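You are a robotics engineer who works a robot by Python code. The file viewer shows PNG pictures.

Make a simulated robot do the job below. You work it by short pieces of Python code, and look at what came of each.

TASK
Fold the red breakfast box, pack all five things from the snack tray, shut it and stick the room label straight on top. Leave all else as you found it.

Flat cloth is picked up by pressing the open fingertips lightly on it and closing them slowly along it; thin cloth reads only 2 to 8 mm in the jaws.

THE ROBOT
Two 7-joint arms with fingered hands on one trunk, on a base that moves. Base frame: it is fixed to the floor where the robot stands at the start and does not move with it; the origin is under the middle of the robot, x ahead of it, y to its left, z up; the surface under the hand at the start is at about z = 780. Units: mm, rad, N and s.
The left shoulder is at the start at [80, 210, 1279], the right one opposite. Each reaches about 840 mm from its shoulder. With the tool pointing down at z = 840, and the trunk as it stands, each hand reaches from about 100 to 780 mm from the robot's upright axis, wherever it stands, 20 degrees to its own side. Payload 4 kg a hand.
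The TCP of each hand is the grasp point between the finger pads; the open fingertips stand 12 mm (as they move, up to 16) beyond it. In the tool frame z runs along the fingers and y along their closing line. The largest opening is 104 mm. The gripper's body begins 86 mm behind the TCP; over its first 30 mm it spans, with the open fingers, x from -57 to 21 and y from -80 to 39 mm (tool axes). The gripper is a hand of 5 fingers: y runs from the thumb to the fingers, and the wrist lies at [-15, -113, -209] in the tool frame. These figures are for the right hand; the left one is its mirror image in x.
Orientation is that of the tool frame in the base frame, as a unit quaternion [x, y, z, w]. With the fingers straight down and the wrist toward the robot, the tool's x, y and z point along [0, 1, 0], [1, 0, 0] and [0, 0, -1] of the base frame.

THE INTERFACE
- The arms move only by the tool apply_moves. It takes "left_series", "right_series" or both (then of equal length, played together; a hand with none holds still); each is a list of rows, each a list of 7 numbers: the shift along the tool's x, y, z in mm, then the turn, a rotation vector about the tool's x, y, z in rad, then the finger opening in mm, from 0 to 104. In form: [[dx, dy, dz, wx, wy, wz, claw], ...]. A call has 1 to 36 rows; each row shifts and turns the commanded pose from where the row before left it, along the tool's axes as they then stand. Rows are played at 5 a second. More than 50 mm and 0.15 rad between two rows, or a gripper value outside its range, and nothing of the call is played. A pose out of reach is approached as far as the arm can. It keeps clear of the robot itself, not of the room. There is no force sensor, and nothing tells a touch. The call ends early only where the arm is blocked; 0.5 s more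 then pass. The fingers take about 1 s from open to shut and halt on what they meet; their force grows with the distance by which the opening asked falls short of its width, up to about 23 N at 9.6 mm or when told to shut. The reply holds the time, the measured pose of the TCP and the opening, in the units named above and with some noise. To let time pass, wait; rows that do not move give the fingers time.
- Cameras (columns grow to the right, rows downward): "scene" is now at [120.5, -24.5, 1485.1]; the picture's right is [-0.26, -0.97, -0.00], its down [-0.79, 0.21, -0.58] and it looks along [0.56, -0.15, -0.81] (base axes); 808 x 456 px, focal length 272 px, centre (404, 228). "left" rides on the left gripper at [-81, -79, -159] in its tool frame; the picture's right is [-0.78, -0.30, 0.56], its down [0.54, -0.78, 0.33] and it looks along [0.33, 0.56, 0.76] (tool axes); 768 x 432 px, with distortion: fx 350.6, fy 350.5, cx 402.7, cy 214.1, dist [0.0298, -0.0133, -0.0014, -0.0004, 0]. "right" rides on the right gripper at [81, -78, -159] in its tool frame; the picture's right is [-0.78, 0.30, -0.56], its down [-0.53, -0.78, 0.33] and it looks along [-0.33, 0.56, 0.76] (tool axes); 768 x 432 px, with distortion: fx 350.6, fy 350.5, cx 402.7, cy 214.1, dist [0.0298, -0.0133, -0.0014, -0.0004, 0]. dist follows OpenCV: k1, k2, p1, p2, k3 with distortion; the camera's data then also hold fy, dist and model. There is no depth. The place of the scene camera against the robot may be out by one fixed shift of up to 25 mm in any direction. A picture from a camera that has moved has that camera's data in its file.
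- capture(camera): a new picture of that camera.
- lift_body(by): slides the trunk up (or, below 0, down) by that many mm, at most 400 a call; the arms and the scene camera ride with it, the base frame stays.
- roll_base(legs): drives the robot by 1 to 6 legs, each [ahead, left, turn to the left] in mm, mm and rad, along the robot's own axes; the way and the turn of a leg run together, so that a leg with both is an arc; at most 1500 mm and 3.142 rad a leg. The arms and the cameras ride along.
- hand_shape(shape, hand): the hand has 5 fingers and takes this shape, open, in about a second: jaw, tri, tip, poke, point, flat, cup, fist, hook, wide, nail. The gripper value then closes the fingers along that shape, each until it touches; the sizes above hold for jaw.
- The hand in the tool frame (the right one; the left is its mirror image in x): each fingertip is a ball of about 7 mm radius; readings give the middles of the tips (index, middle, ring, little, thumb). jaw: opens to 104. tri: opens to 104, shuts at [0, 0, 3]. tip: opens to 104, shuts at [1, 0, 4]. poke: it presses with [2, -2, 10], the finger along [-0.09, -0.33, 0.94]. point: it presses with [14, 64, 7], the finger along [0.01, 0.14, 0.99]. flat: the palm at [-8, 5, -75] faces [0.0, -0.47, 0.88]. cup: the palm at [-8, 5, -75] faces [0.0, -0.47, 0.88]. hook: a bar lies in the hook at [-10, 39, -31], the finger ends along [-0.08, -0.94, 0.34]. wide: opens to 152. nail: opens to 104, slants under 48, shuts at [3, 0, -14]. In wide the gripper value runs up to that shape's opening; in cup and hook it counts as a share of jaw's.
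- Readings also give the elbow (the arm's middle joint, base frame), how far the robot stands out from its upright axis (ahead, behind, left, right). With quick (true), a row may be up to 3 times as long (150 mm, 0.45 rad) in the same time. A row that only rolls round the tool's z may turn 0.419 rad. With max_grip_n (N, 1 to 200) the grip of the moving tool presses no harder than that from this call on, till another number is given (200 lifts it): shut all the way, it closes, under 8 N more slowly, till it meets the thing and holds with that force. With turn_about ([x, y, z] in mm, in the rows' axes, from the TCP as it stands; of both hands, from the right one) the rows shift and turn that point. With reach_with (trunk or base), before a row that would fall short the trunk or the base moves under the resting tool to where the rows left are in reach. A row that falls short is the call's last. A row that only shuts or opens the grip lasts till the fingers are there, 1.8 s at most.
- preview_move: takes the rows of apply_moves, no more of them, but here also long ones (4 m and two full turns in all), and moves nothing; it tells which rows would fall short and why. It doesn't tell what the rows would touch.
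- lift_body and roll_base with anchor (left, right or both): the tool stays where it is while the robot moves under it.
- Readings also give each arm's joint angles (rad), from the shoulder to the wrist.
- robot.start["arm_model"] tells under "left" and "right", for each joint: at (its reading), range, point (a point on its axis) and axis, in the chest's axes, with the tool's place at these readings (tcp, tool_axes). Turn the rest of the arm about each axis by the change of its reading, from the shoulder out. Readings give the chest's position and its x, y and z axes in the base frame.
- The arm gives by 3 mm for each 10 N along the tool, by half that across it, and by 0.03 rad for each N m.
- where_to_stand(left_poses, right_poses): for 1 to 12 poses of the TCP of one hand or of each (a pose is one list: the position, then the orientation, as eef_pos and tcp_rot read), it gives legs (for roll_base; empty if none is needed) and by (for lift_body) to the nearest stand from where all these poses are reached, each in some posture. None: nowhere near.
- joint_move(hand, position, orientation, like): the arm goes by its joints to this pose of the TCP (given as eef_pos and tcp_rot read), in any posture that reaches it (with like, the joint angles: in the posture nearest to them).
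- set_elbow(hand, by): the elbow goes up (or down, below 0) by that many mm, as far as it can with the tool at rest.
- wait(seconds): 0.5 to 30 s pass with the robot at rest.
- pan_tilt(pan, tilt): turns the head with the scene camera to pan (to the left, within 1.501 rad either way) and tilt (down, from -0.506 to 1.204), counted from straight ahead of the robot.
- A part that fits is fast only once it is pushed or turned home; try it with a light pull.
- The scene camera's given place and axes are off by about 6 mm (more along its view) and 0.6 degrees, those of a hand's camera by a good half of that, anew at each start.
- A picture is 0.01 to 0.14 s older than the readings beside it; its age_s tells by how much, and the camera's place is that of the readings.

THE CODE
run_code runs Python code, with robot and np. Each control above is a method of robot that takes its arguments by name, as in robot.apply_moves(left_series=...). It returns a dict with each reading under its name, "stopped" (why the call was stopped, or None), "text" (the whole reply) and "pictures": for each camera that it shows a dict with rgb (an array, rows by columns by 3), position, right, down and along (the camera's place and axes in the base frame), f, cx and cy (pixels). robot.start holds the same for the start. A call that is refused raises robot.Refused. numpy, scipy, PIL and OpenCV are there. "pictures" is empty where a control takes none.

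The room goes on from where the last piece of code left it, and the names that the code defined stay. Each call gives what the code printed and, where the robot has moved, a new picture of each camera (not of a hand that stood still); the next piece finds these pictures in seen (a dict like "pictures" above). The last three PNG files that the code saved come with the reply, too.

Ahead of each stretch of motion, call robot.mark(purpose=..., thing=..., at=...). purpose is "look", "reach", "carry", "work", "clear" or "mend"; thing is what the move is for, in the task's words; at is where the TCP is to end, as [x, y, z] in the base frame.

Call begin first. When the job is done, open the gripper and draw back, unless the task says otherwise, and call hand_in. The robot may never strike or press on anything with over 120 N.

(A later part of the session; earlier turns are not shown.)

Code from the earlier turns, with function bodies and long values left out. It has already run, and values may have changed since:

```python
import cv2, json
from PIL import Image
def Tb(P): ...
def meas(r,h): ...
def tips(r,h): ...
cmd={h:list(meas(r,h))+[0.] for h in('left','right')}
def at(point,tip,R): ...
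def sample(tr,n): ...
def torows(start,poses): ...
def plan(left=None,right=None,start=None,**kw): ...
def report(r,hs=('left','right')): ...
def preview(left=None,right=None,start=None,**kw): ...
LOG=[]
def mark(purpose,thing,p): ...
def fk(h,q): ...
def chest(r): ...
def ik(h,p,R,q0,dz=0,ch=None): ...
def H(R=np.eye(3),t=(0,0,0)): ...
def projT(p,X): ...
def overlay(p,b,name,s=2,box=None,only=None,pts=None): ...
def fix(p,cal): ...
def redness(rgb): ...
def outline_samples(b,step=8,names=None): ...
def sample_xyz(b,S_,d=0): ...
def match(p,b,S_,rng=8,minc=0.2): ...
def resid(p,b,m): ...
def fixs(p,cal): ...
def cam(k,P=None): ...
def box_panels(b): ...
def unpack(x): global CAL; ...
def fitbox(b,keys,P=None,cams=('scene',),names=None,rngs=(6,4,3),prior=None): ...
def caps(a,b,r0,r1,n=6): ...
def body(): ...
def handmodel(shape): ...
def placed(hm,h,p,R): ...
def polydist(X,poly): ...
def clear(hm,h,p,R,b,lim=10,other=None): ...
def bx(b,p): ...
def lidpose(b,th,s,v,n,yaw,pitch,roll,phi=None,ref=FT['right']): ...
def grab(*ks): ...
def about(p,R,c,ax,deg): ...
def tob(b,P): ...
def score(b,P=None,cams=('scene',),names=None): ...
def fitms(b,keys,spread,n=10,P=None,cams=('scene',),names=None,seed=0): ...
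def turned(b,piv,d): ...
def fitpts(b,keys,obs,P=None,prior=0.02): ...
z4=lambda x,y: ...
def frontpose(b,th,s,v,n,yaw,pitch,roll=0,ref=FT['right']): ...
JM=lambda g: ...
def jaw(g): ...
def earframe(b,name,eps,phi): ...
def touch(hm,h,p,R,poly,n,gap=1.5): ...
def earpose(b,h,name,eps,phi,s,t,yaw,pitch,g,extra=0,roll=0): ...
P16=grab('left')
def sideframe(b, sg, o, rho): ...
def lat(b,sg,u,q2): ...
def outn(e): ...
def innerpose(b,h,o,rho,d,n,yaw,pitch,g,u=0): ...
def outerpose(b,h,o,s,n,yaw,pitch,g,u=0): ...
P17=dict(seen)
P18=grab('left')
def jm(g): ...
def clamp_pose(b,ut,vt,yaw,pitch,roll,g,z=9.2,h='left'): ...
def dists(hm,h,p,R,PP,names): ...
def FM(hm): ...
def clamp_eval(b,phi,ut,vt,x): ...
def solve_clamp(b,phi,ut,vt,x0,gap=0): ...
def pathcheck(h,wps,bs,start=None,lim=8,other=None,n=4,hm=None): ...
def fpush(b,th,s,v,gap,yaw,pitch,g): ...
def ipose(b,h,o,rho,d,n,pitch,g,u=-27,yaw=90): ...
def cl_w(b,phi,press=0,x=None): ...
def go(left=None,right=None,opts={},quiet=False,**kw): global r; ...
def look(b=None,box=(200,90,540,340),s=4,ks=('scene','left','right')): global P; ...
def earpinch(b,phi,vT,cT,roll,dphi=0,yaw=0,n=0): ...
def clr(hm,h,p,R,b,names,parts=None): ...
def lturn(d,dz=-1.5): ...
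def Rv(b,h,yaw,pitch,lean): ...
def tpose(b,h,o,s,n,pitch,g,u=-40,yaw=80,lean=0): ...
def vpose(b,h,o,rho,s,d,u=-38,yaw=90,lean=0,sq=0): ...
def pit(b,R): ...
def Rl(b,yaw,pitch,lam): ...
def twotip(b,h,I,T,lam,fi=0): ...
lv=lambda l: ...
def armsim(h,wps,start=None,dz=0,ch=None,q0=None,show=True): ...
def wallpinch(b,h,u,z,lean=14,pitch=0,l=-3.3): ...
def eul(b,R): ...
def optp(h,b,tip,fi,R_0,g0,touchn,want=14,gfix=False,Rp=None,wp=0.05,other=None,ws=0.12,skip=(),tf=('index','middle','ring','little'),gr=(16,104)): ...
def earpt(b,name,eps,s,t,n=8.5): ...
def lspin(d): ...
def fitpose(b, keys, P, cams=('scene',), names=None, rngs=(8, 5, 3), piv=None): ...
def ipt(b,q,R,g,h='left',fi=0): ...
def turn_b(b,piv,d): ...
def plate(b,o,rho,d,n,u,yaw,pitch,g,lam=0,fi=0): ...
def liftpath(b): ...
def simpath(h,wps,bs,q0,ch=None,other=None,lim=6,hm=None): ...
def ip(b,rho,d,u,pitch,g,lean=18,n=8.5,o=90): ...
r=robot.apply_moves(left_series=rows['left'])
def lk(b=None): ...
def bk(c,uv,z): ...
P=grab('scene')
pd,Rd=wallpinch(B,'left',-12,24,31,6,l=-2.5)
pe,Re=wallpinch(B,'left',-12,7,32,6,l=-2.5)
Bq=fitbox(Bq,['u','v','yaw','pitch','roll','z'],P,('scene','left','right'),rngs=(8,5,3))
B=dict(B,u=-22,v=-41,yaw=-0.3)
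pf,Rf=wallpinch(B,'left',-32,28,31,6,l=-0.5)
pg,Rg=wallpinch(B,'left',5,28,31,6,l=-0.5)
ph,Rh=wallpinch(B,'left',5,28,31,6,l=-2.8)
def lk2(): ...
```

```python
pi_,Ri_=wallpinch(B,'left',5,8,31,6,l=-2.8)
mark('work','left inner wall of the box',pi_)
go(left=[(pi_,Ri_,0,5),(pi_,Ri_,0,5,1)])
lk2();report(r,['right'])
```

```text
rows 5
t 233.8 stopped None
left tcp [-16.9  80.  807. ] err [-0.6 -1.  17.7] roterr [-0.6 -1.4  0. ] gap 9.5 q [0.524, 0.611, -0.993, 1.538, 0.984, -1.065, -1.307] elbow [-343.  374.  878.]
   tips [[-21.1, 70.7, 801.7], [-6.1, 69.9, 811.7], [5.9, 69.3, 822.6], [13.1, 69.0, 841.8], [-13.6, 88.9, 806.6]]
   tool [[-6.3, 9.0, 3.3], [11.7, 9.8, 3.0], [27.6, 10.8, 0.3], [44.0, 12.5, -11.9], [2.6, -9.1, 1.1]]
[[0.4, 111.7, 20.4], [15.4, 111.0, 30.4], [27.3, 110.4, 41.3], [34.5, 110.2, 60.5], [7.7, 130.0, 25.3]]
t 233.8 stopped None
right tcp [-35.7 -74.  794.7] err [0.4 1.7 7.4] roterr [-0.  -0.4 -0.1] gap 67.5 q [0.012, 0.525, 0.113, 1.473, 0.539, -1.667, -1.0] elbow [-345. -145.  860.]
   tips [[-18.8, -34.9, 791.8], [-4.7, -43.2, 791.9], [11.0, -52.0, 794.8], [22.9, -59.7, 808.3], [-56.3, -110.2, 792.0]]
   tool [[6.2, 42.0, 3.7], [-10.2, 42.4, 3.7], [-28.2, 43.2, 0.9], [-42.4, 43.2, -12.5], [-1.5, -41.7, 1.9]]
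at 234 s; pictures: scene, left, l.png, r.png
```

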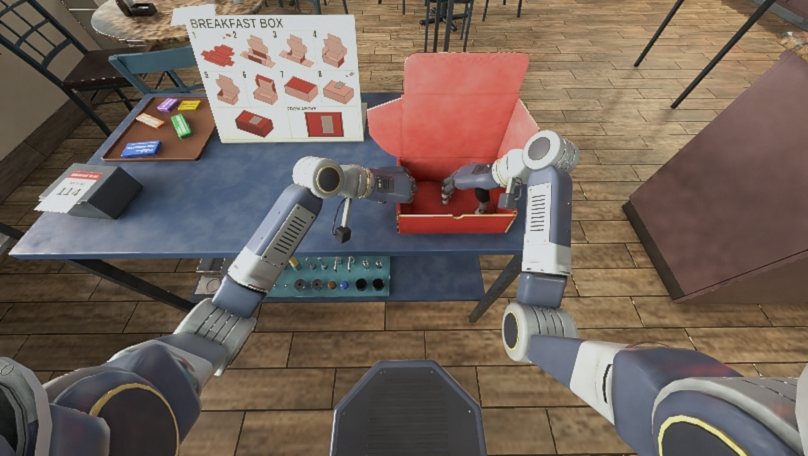

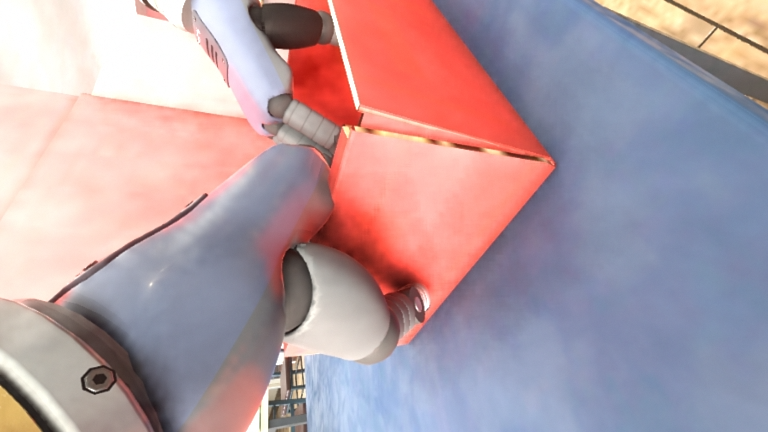

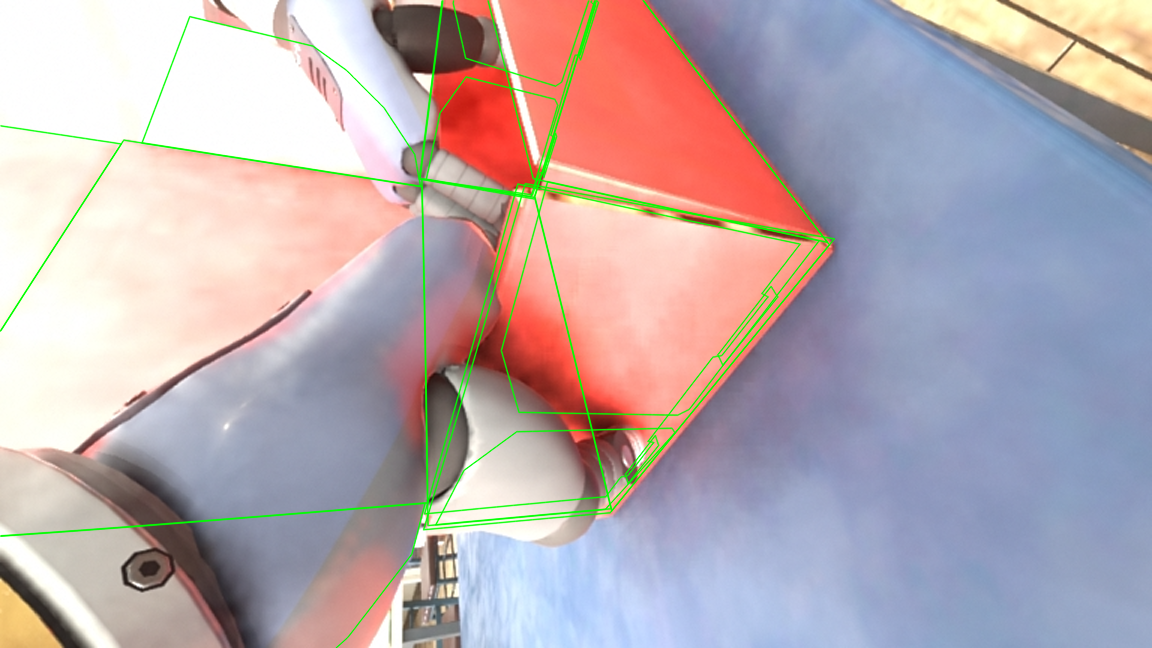

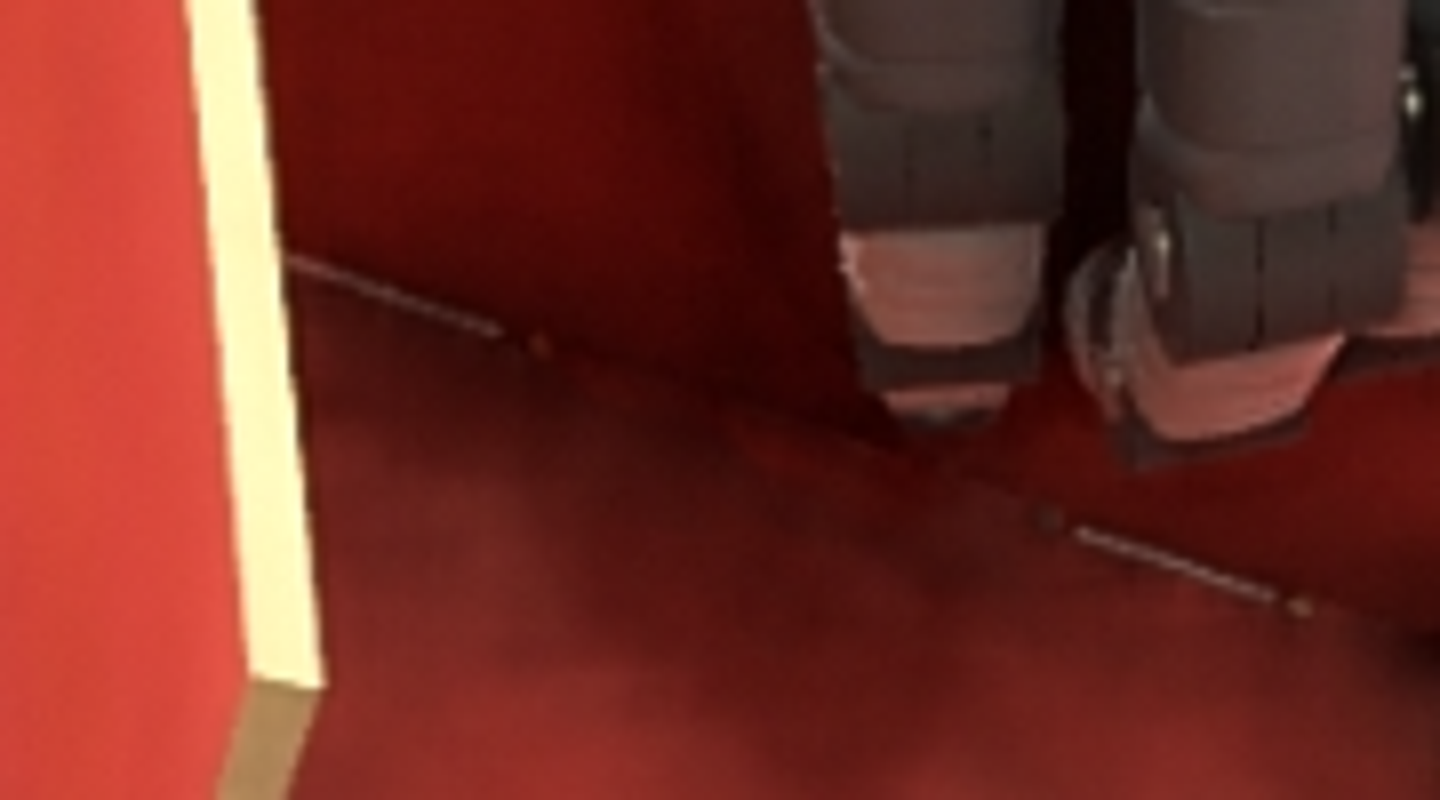

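```python
pj,Rj=wallpinch(B,'left',5,28.5,31,6,l=-2.8)
pk,Rk=wallpinch(B,'left',5,30.5,29,17,l=-2.0)
go(left=[(pj,Rj,0,10,2),(pk,Rk,0,10,4)])
lk2();report(r,['right'])
```

```text
rows 7
t 235.5 stopped None
left tcp [-14.1  80.6 810.1] err [ 2.3 -1.2 -1.7] roterr [ 1.1 -0.1  0.4] gap 8.5 q [0.546, 0.634, -0.942, 1.44, 1.262, -1.107, -1.501] elbow [-340.  379.  878.]
   tips [[-20.0, 71.0, 806.7], [-4.6, 69.9, 815.2], [8.7, 69.9, 825.8], [16.0, 71.6, 843.8], [-11.0, 89.1, 807.4]]
   tool [[-6.8, 9.3, 2.8], [10.8, 10.2, 3.1], [27.6, 10.8, 0.3], [42.7, 12.5, -11.9], [1.3, -9.2, 1.4]]
[[1.4, 112.0, 25.4], [16.8, 111.0, 33.9], [30.1, 111.1, 44.5], [37.4, 112.8, 62.5], [10.3, 130.1, 26.1]]
t 235.5 stopped None
right tcp [-34.4 -74.8 795.1] err [1.6 0.9 7.8] roterr [-0.1 -0.1 -0.2] gap 67.4 q [0.012, 0.525, 0.113, 1.484, 0.541, -1.676, -0.995] elbow [-345. -142.  857.]
   tips [[-17.5, -35.8, 792.1], [-3.4, -44.1, 792.1], [12.3, -52.9, 795.0], [24.2, -60.6, 808.5], [-55.2, -110.9, 793.0]]
   tool [[6.2, 42.0, 3.7], [-10.2, 42.4, 3.7], [-28.2, 43.2, 0.9], [-42.4, 43.2, -12.5], [-1.3, -41.7, 1.4]]
at 235 s; pictures: scene, left, l.png, r.png
```

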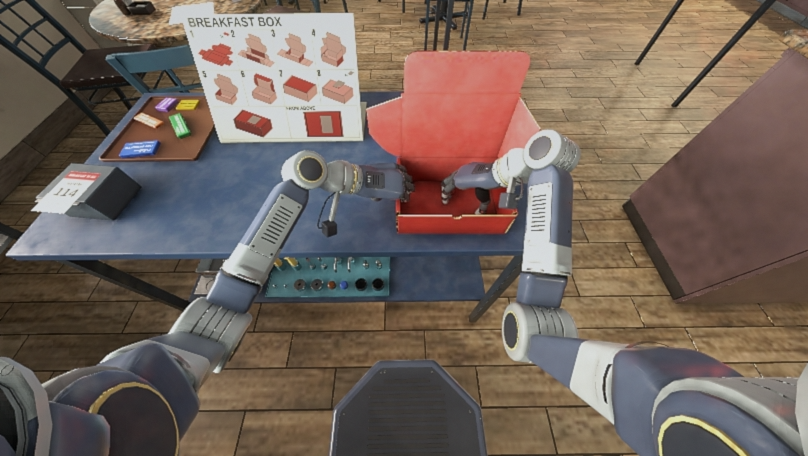

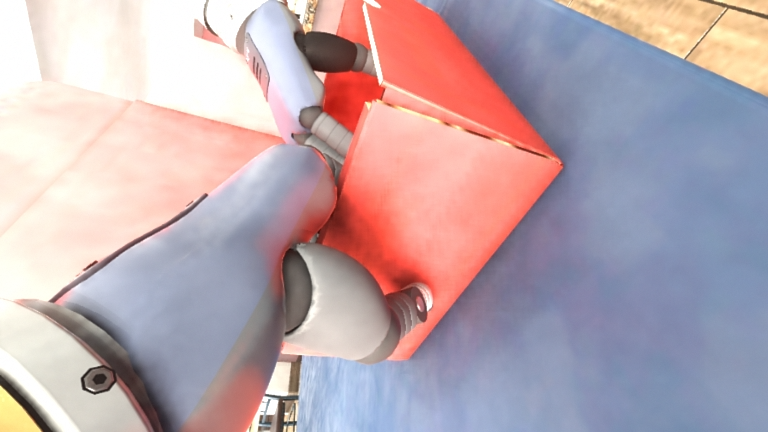

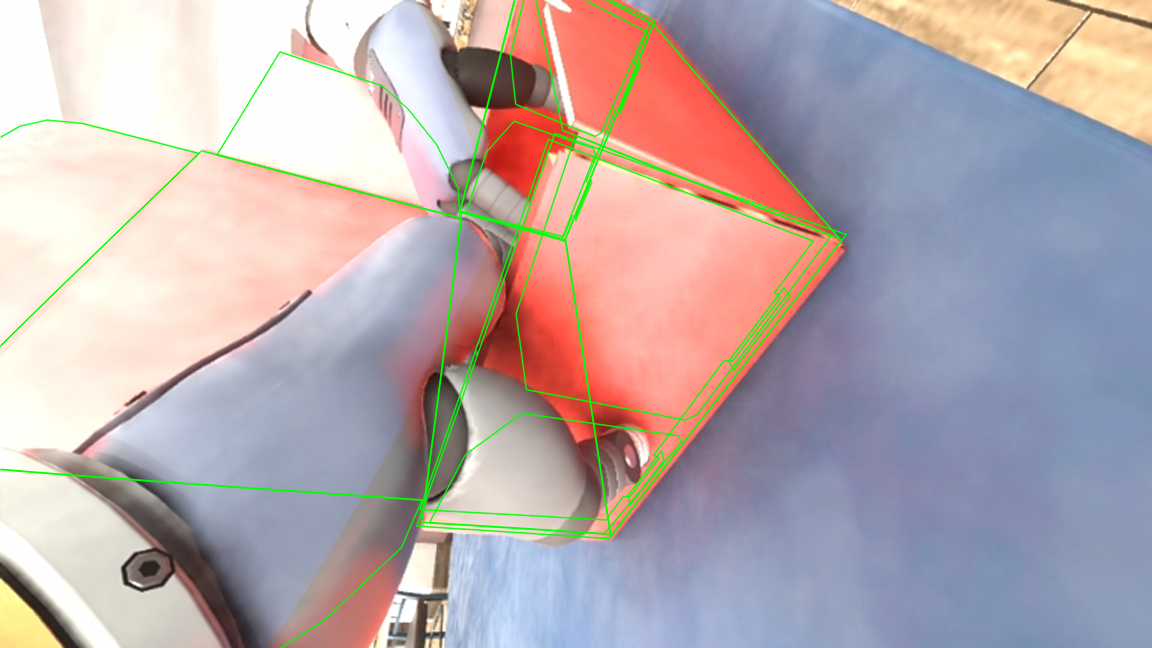

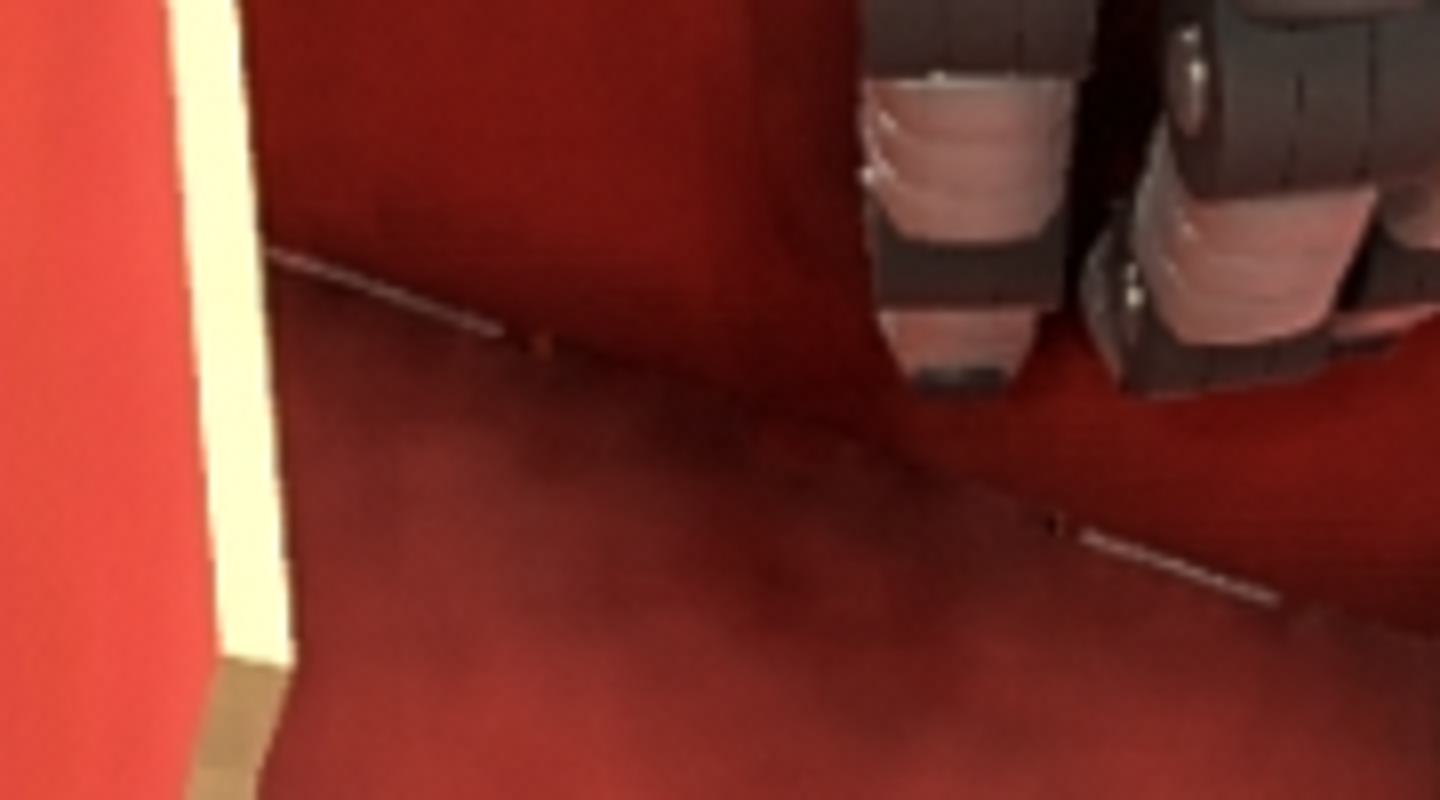

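```python
def avg(k,n=10): return np.mean([robot.capture(camera=k)['pictures'][k]['rgb'].astype(float) for _ in range(n)],0)
def zoom(a,box,s,gain=1,gam=1):
    x0,y0,x1,y1=box;c=np.clip(a[y0:y1,x0:x1]*gain/255,0,1)**gam*255
    return cv2.resize(c.astype(np.uint8),None,fx=s,fy=s,interpolation=cv2.INTER_LANCZOS4)
AR=avg('right');AL=avg('left',4);ASC=avg('scene')
Image.fromarray(np.vstack([zoom(AR,(298,42,358,72),22,1.8,0.7),zoom(AR,(388,76,448,106),22,1.8,0.7)])).save('r.png')
Image.fromarray(zoom(AL,(340,75,420,135),14)).save('l.png')
Image.fromarray(zoom(ASC,(470,150,530,240),11,1.4,0.8)).save('s.png')
```

```text
at 235 s; pictures: r.png, l.png, s.png
```

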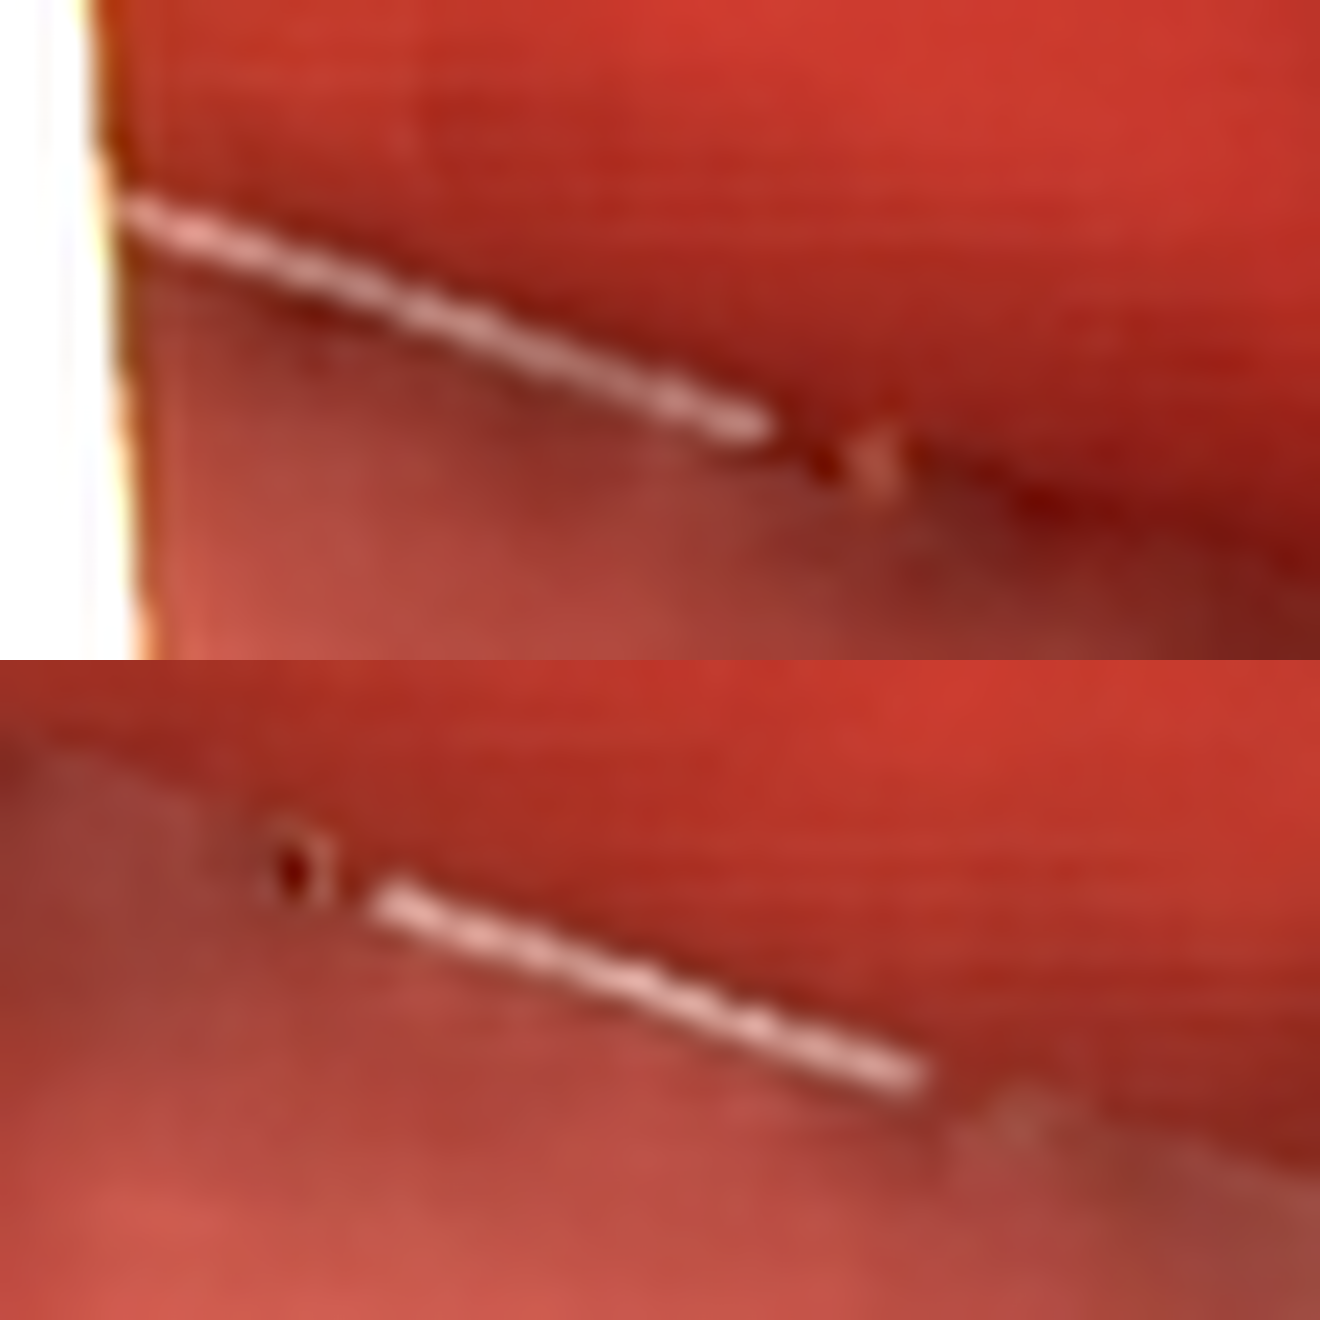

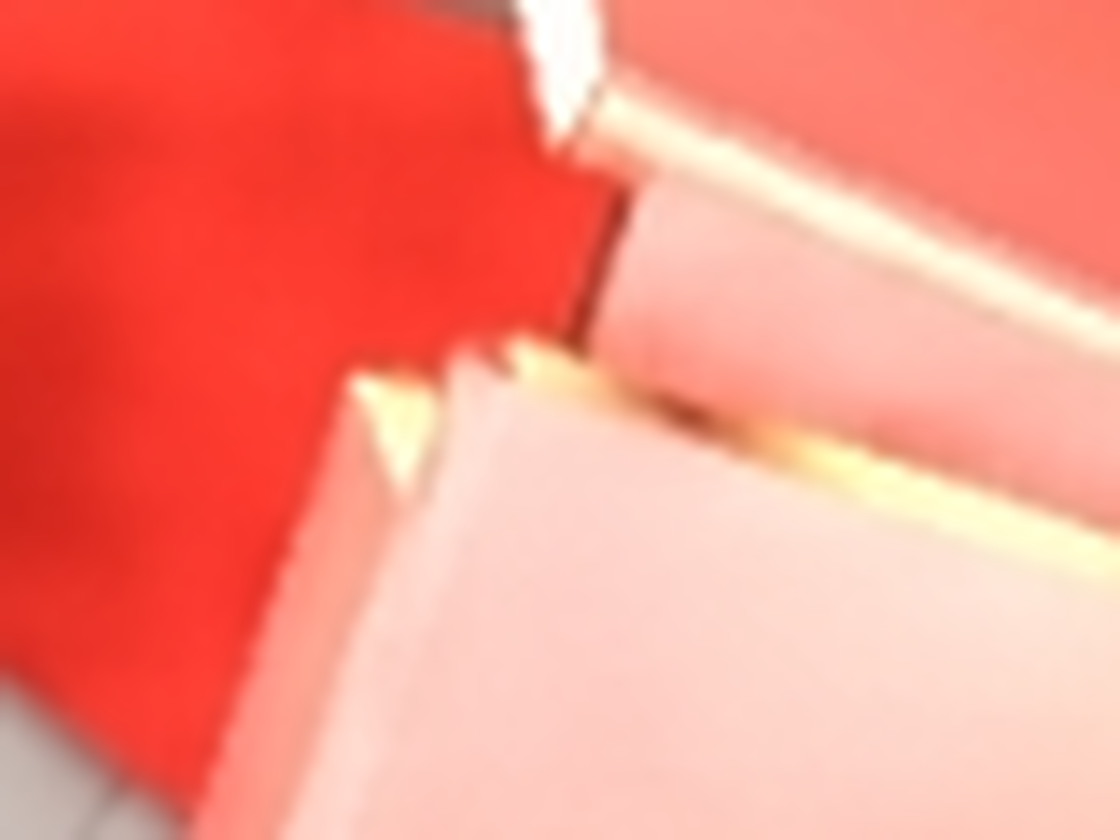

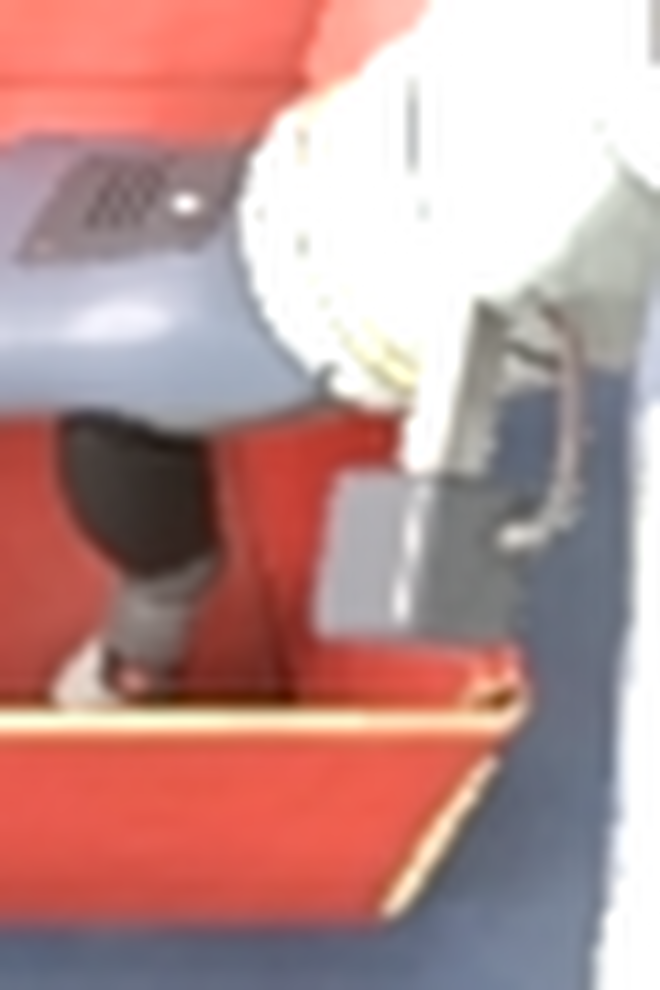

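```python
pa,Ra=wallpinch(B,'left',6,24,21,-6,l=-3.2)
pb,Rb=wallpinch(B,'left',6,28,21,14,l=-2.0)
go(left=[(cmd['left'][0],cmd['left'][1],16,10,1),(pa,Ra,16,10,3)],quiet=True)
go(left=[(pa,Ra,0,10,1)],quiet=True)
go(left=[(pb,Rb,0,10,5)])
def lk3():
    global AR,P
    P=grab('scene','left','right');AR=avg('right',4)
    Image.fromarray(zoom(AR,(285,30,445,110),9,1.6,0.75)).save('r.png')
    print([tob(B,t).round(1).tolist() for t in tips(r,'left')]);print('right err',(meas(r,'right')[0]-cmd['right'][0]).round(1))
lk3()
```

```text
rows 5
t 239.6 stopped None
left tcp [-16.1  80.7 807.7] err [-0.8 -1.  -1.6] roterr [ 0.7  0.3 -0.6] gap 6.9 q [0.482, 0.721, -0.927, 1.363, 1.278, -1.185, -1.363] elbow [-319.  377.  894.]
   tips [[-21.3, 70.3, 805.4], [-6.5, 70.1, 810.0], [8.3, 70.0, 818.7], [19.7, 70.6, 835.4], [-14.9, 88.9, 804.5]]
   tool [[-5.4, 10.2, 2.8], [10.0, 9.8, 3.7], [27.0, 10.3, 0.8], [43.5, 12.2, -10.7], [-0.1, -8.7, 1.4]]
[[0.2, 111.3, 24.1], [14.9, 111.2, 28.7], [29.8, 111.2, 37.4], [41.1, 111.8, 54.1], [6.4, 129.9, 23.2]]
right err [1.4 1.3 8. ]
at 240 s; pictures: scene, left, r.png
```

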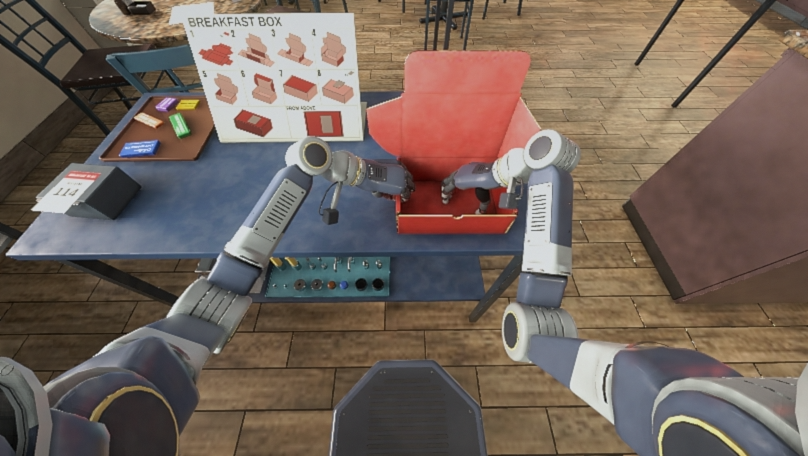

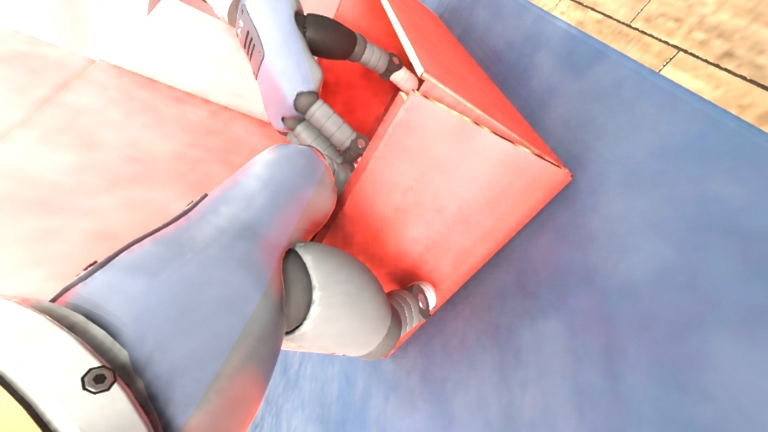

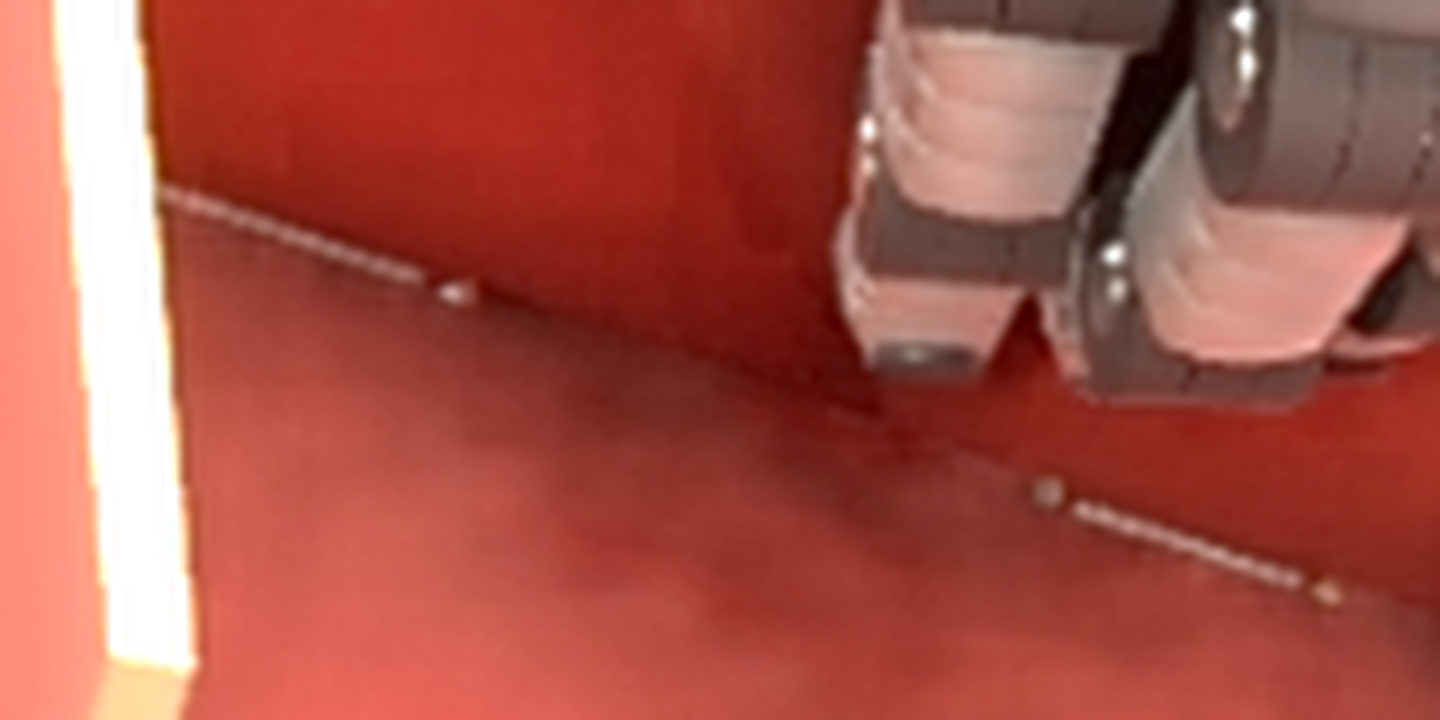

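```python
LT={x['time_s']:x for x in LOG}
for t in (171.6,173.6,177.7,184.0,187.1,189.8,226.0,227.7,233.8): print(t,list(LT[t]['pictures']))
ims=[]
for t in (173.6,177.7,184.0,187.1):
    x=LT[t]['pictures'];ims.append(np.hstack([x[k]['rgb'] if k in x else np.zeros((432,768,3),np.uint8) for k in('left','right')]))
Image.fromarray(np.vstack(ims)).save('c.png')
```

```text
171.6 []
173.6 []
177.7 []
184.0 []
187.1 []
189.8 []
226.0 []
227.7 []
233.8 []
at 240 s; pictures: c.png
```

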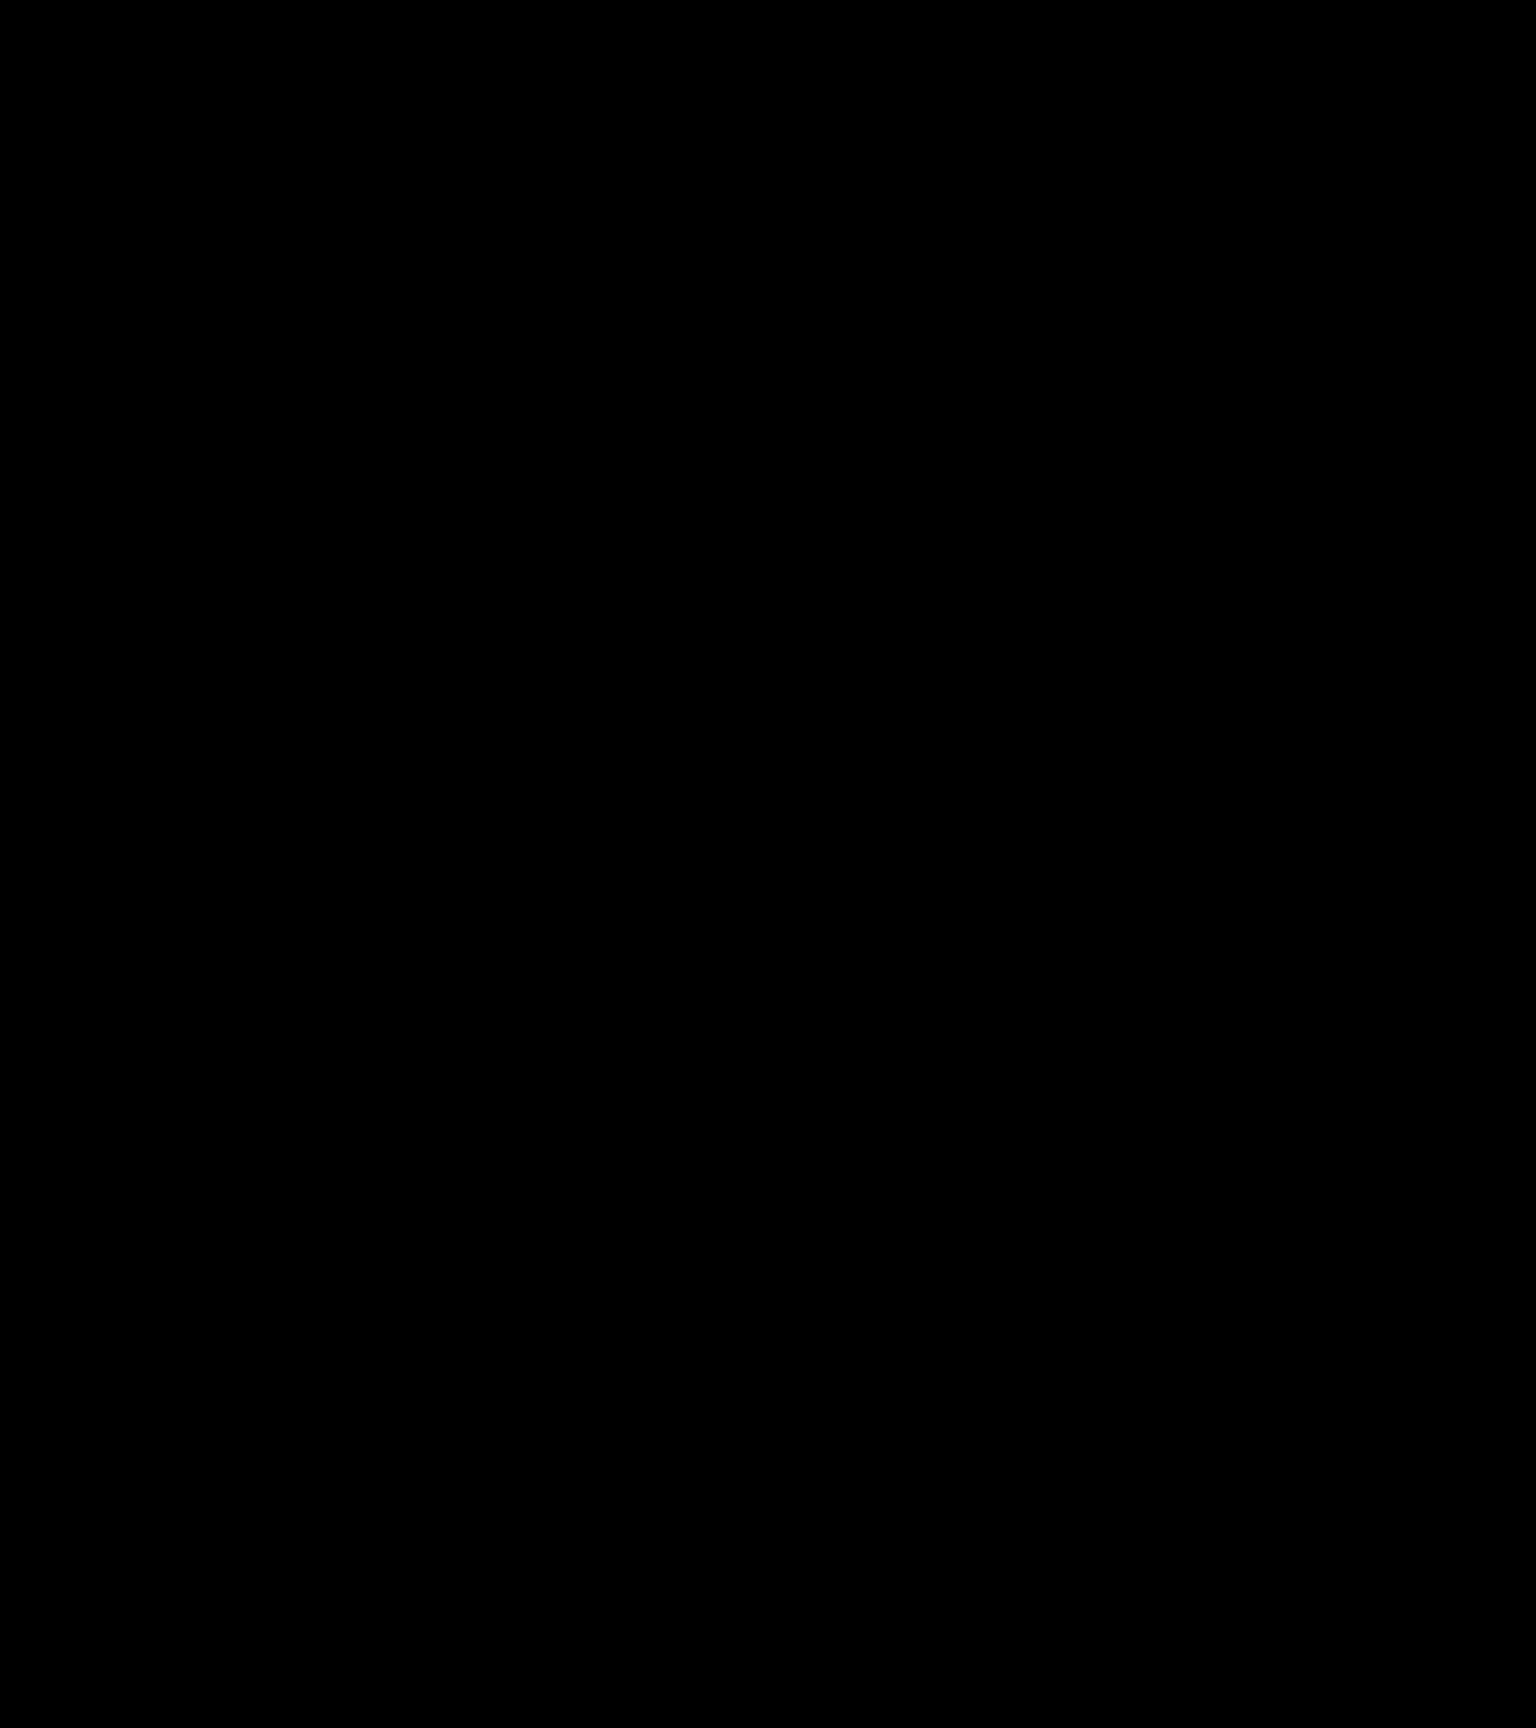

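```python
g_=dict(globals())
for k,v in g_.items():
    if isinstance(v,dict) and ('rgb' in v or any(isinstance(x,dict) and 'rgb' in x for x in v.values())): print(k,list(v)[:5])
    elif isinstance(v,np.ndarray) and v.ndim==3 and v.shape[2]==3 and v.shape[0]>100: print(k,v.shape)
AL=avg('left',4);cl=cam('left',P);print(tob(B,Tb(cl['position'])).round(), tob(B,Tb(cam('right',P)['position'])).round())
Image.fromarray(zoom(AL,(380,60,450,120),16)).save('l.png')
Image.fromarray(np.vstack([zoom(AR,(298,42,358,72),22,1.8,0.7),zoom(AR,(388,76,448,106),22,1.8,0.7)])).save('r.png')
```

```text
seen ['scene', 'right', 'left']
im (456, 808, 3)
P0 ['scene', 'right', 'left']
S ['position', 'right', 'down', 'along', 'f']
P1 ['scene', 'right', 'left']
c ['position', 'right', 'down', 'along', 'f']
P2 ['scene', 'right', 'left']
P3 ['scene', 'right', 'left']
P4 ['scene', 'right', 'left']
P5 ['scene', 'right', 'left']
P6 ['scene', 'right', 'left']
P7 ['scene', 'right', 'left']
P8 ['scene', 'right', 'left']
P9 ['scene', 'right', 'left']
P10 ['scene', 'right', 'left']
sc ['position', 'right', 'down', 'along', 'f']
P11 ['scene', 'right', 'left']
P12 ['scene', 'right', 'left']
P13 ['scene', 'right', 'left']
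P14 ['scene', 'right', 'left']
P15 ['scene', 'right', 'left']
P16 ['scene', 'right', 'left']
P17 ['scene', 'right', 'left']
P18 ['scene', 'right', 'left']
P ['scene', 'right', 'left']
PS1 ['position', 'right', 'down', 'along', 'f']
AR (432, 768, 3)
AL (432, 768, 3)
ASC (456, 808, 3)
[-112.  234.  126.] [-125.  -64.  174.]
at 240 s; pictures: l.png, r.png
```

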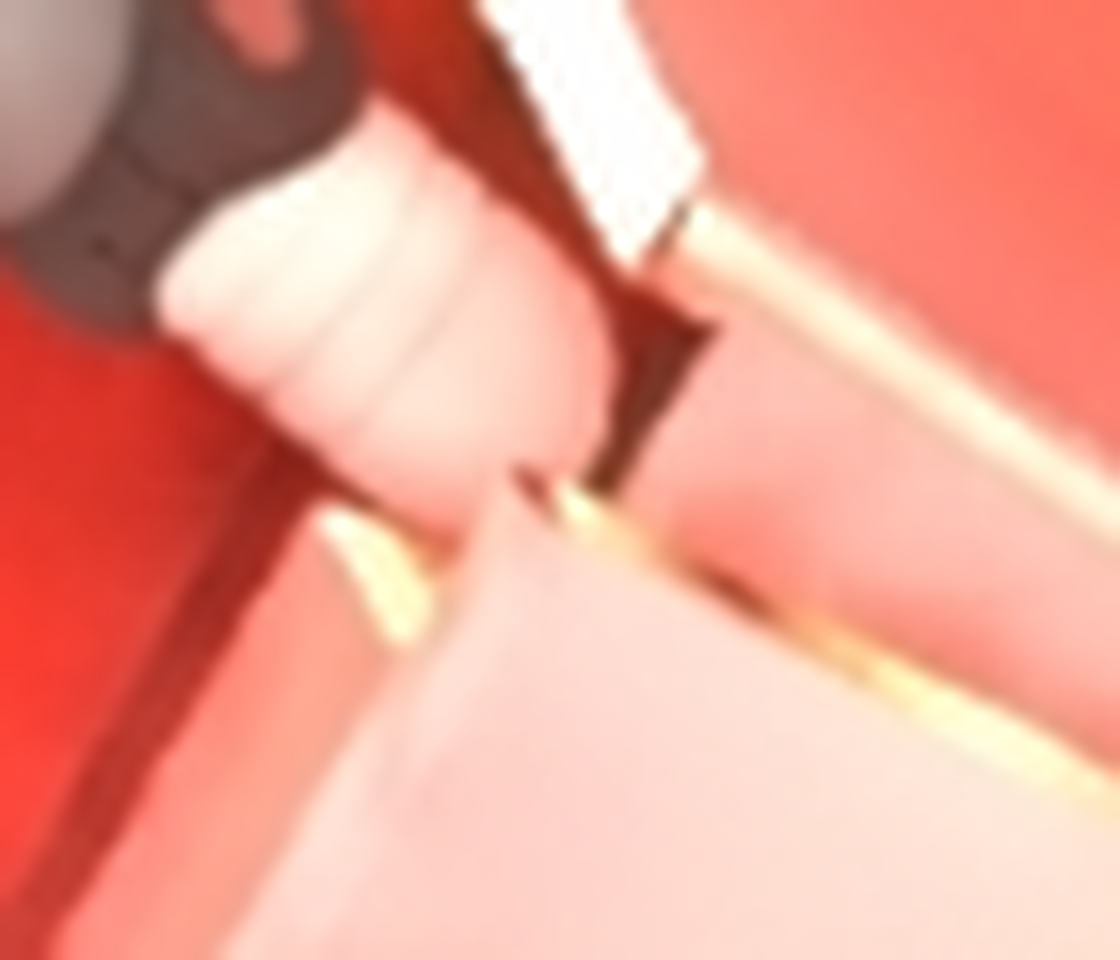

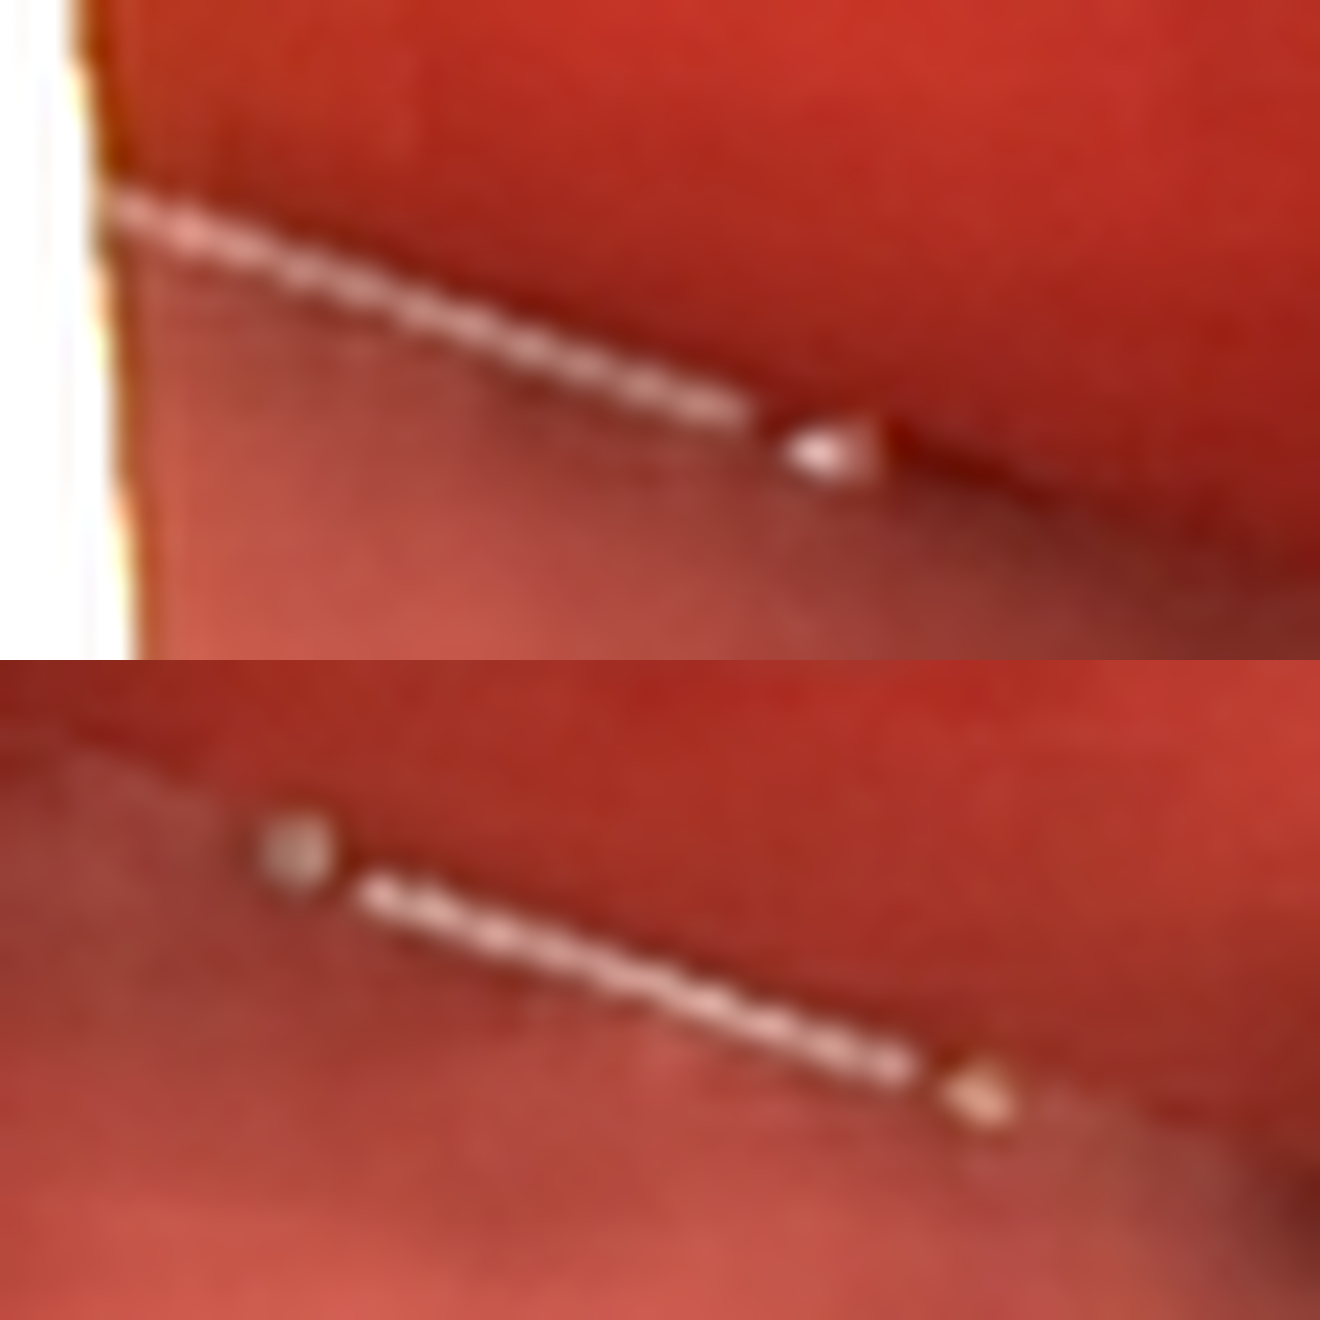

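```python
ims=[]
for Q in (P16,P17,P18): ims.append(np.hstack([cv2.resize(Q[k]['rgb'],(512,288)) for k in('scene','left','right')]))
Image.fromarray(np.vstack(ims)).save('c.png')
```

```text
at 240 s; pictures: c.png
```

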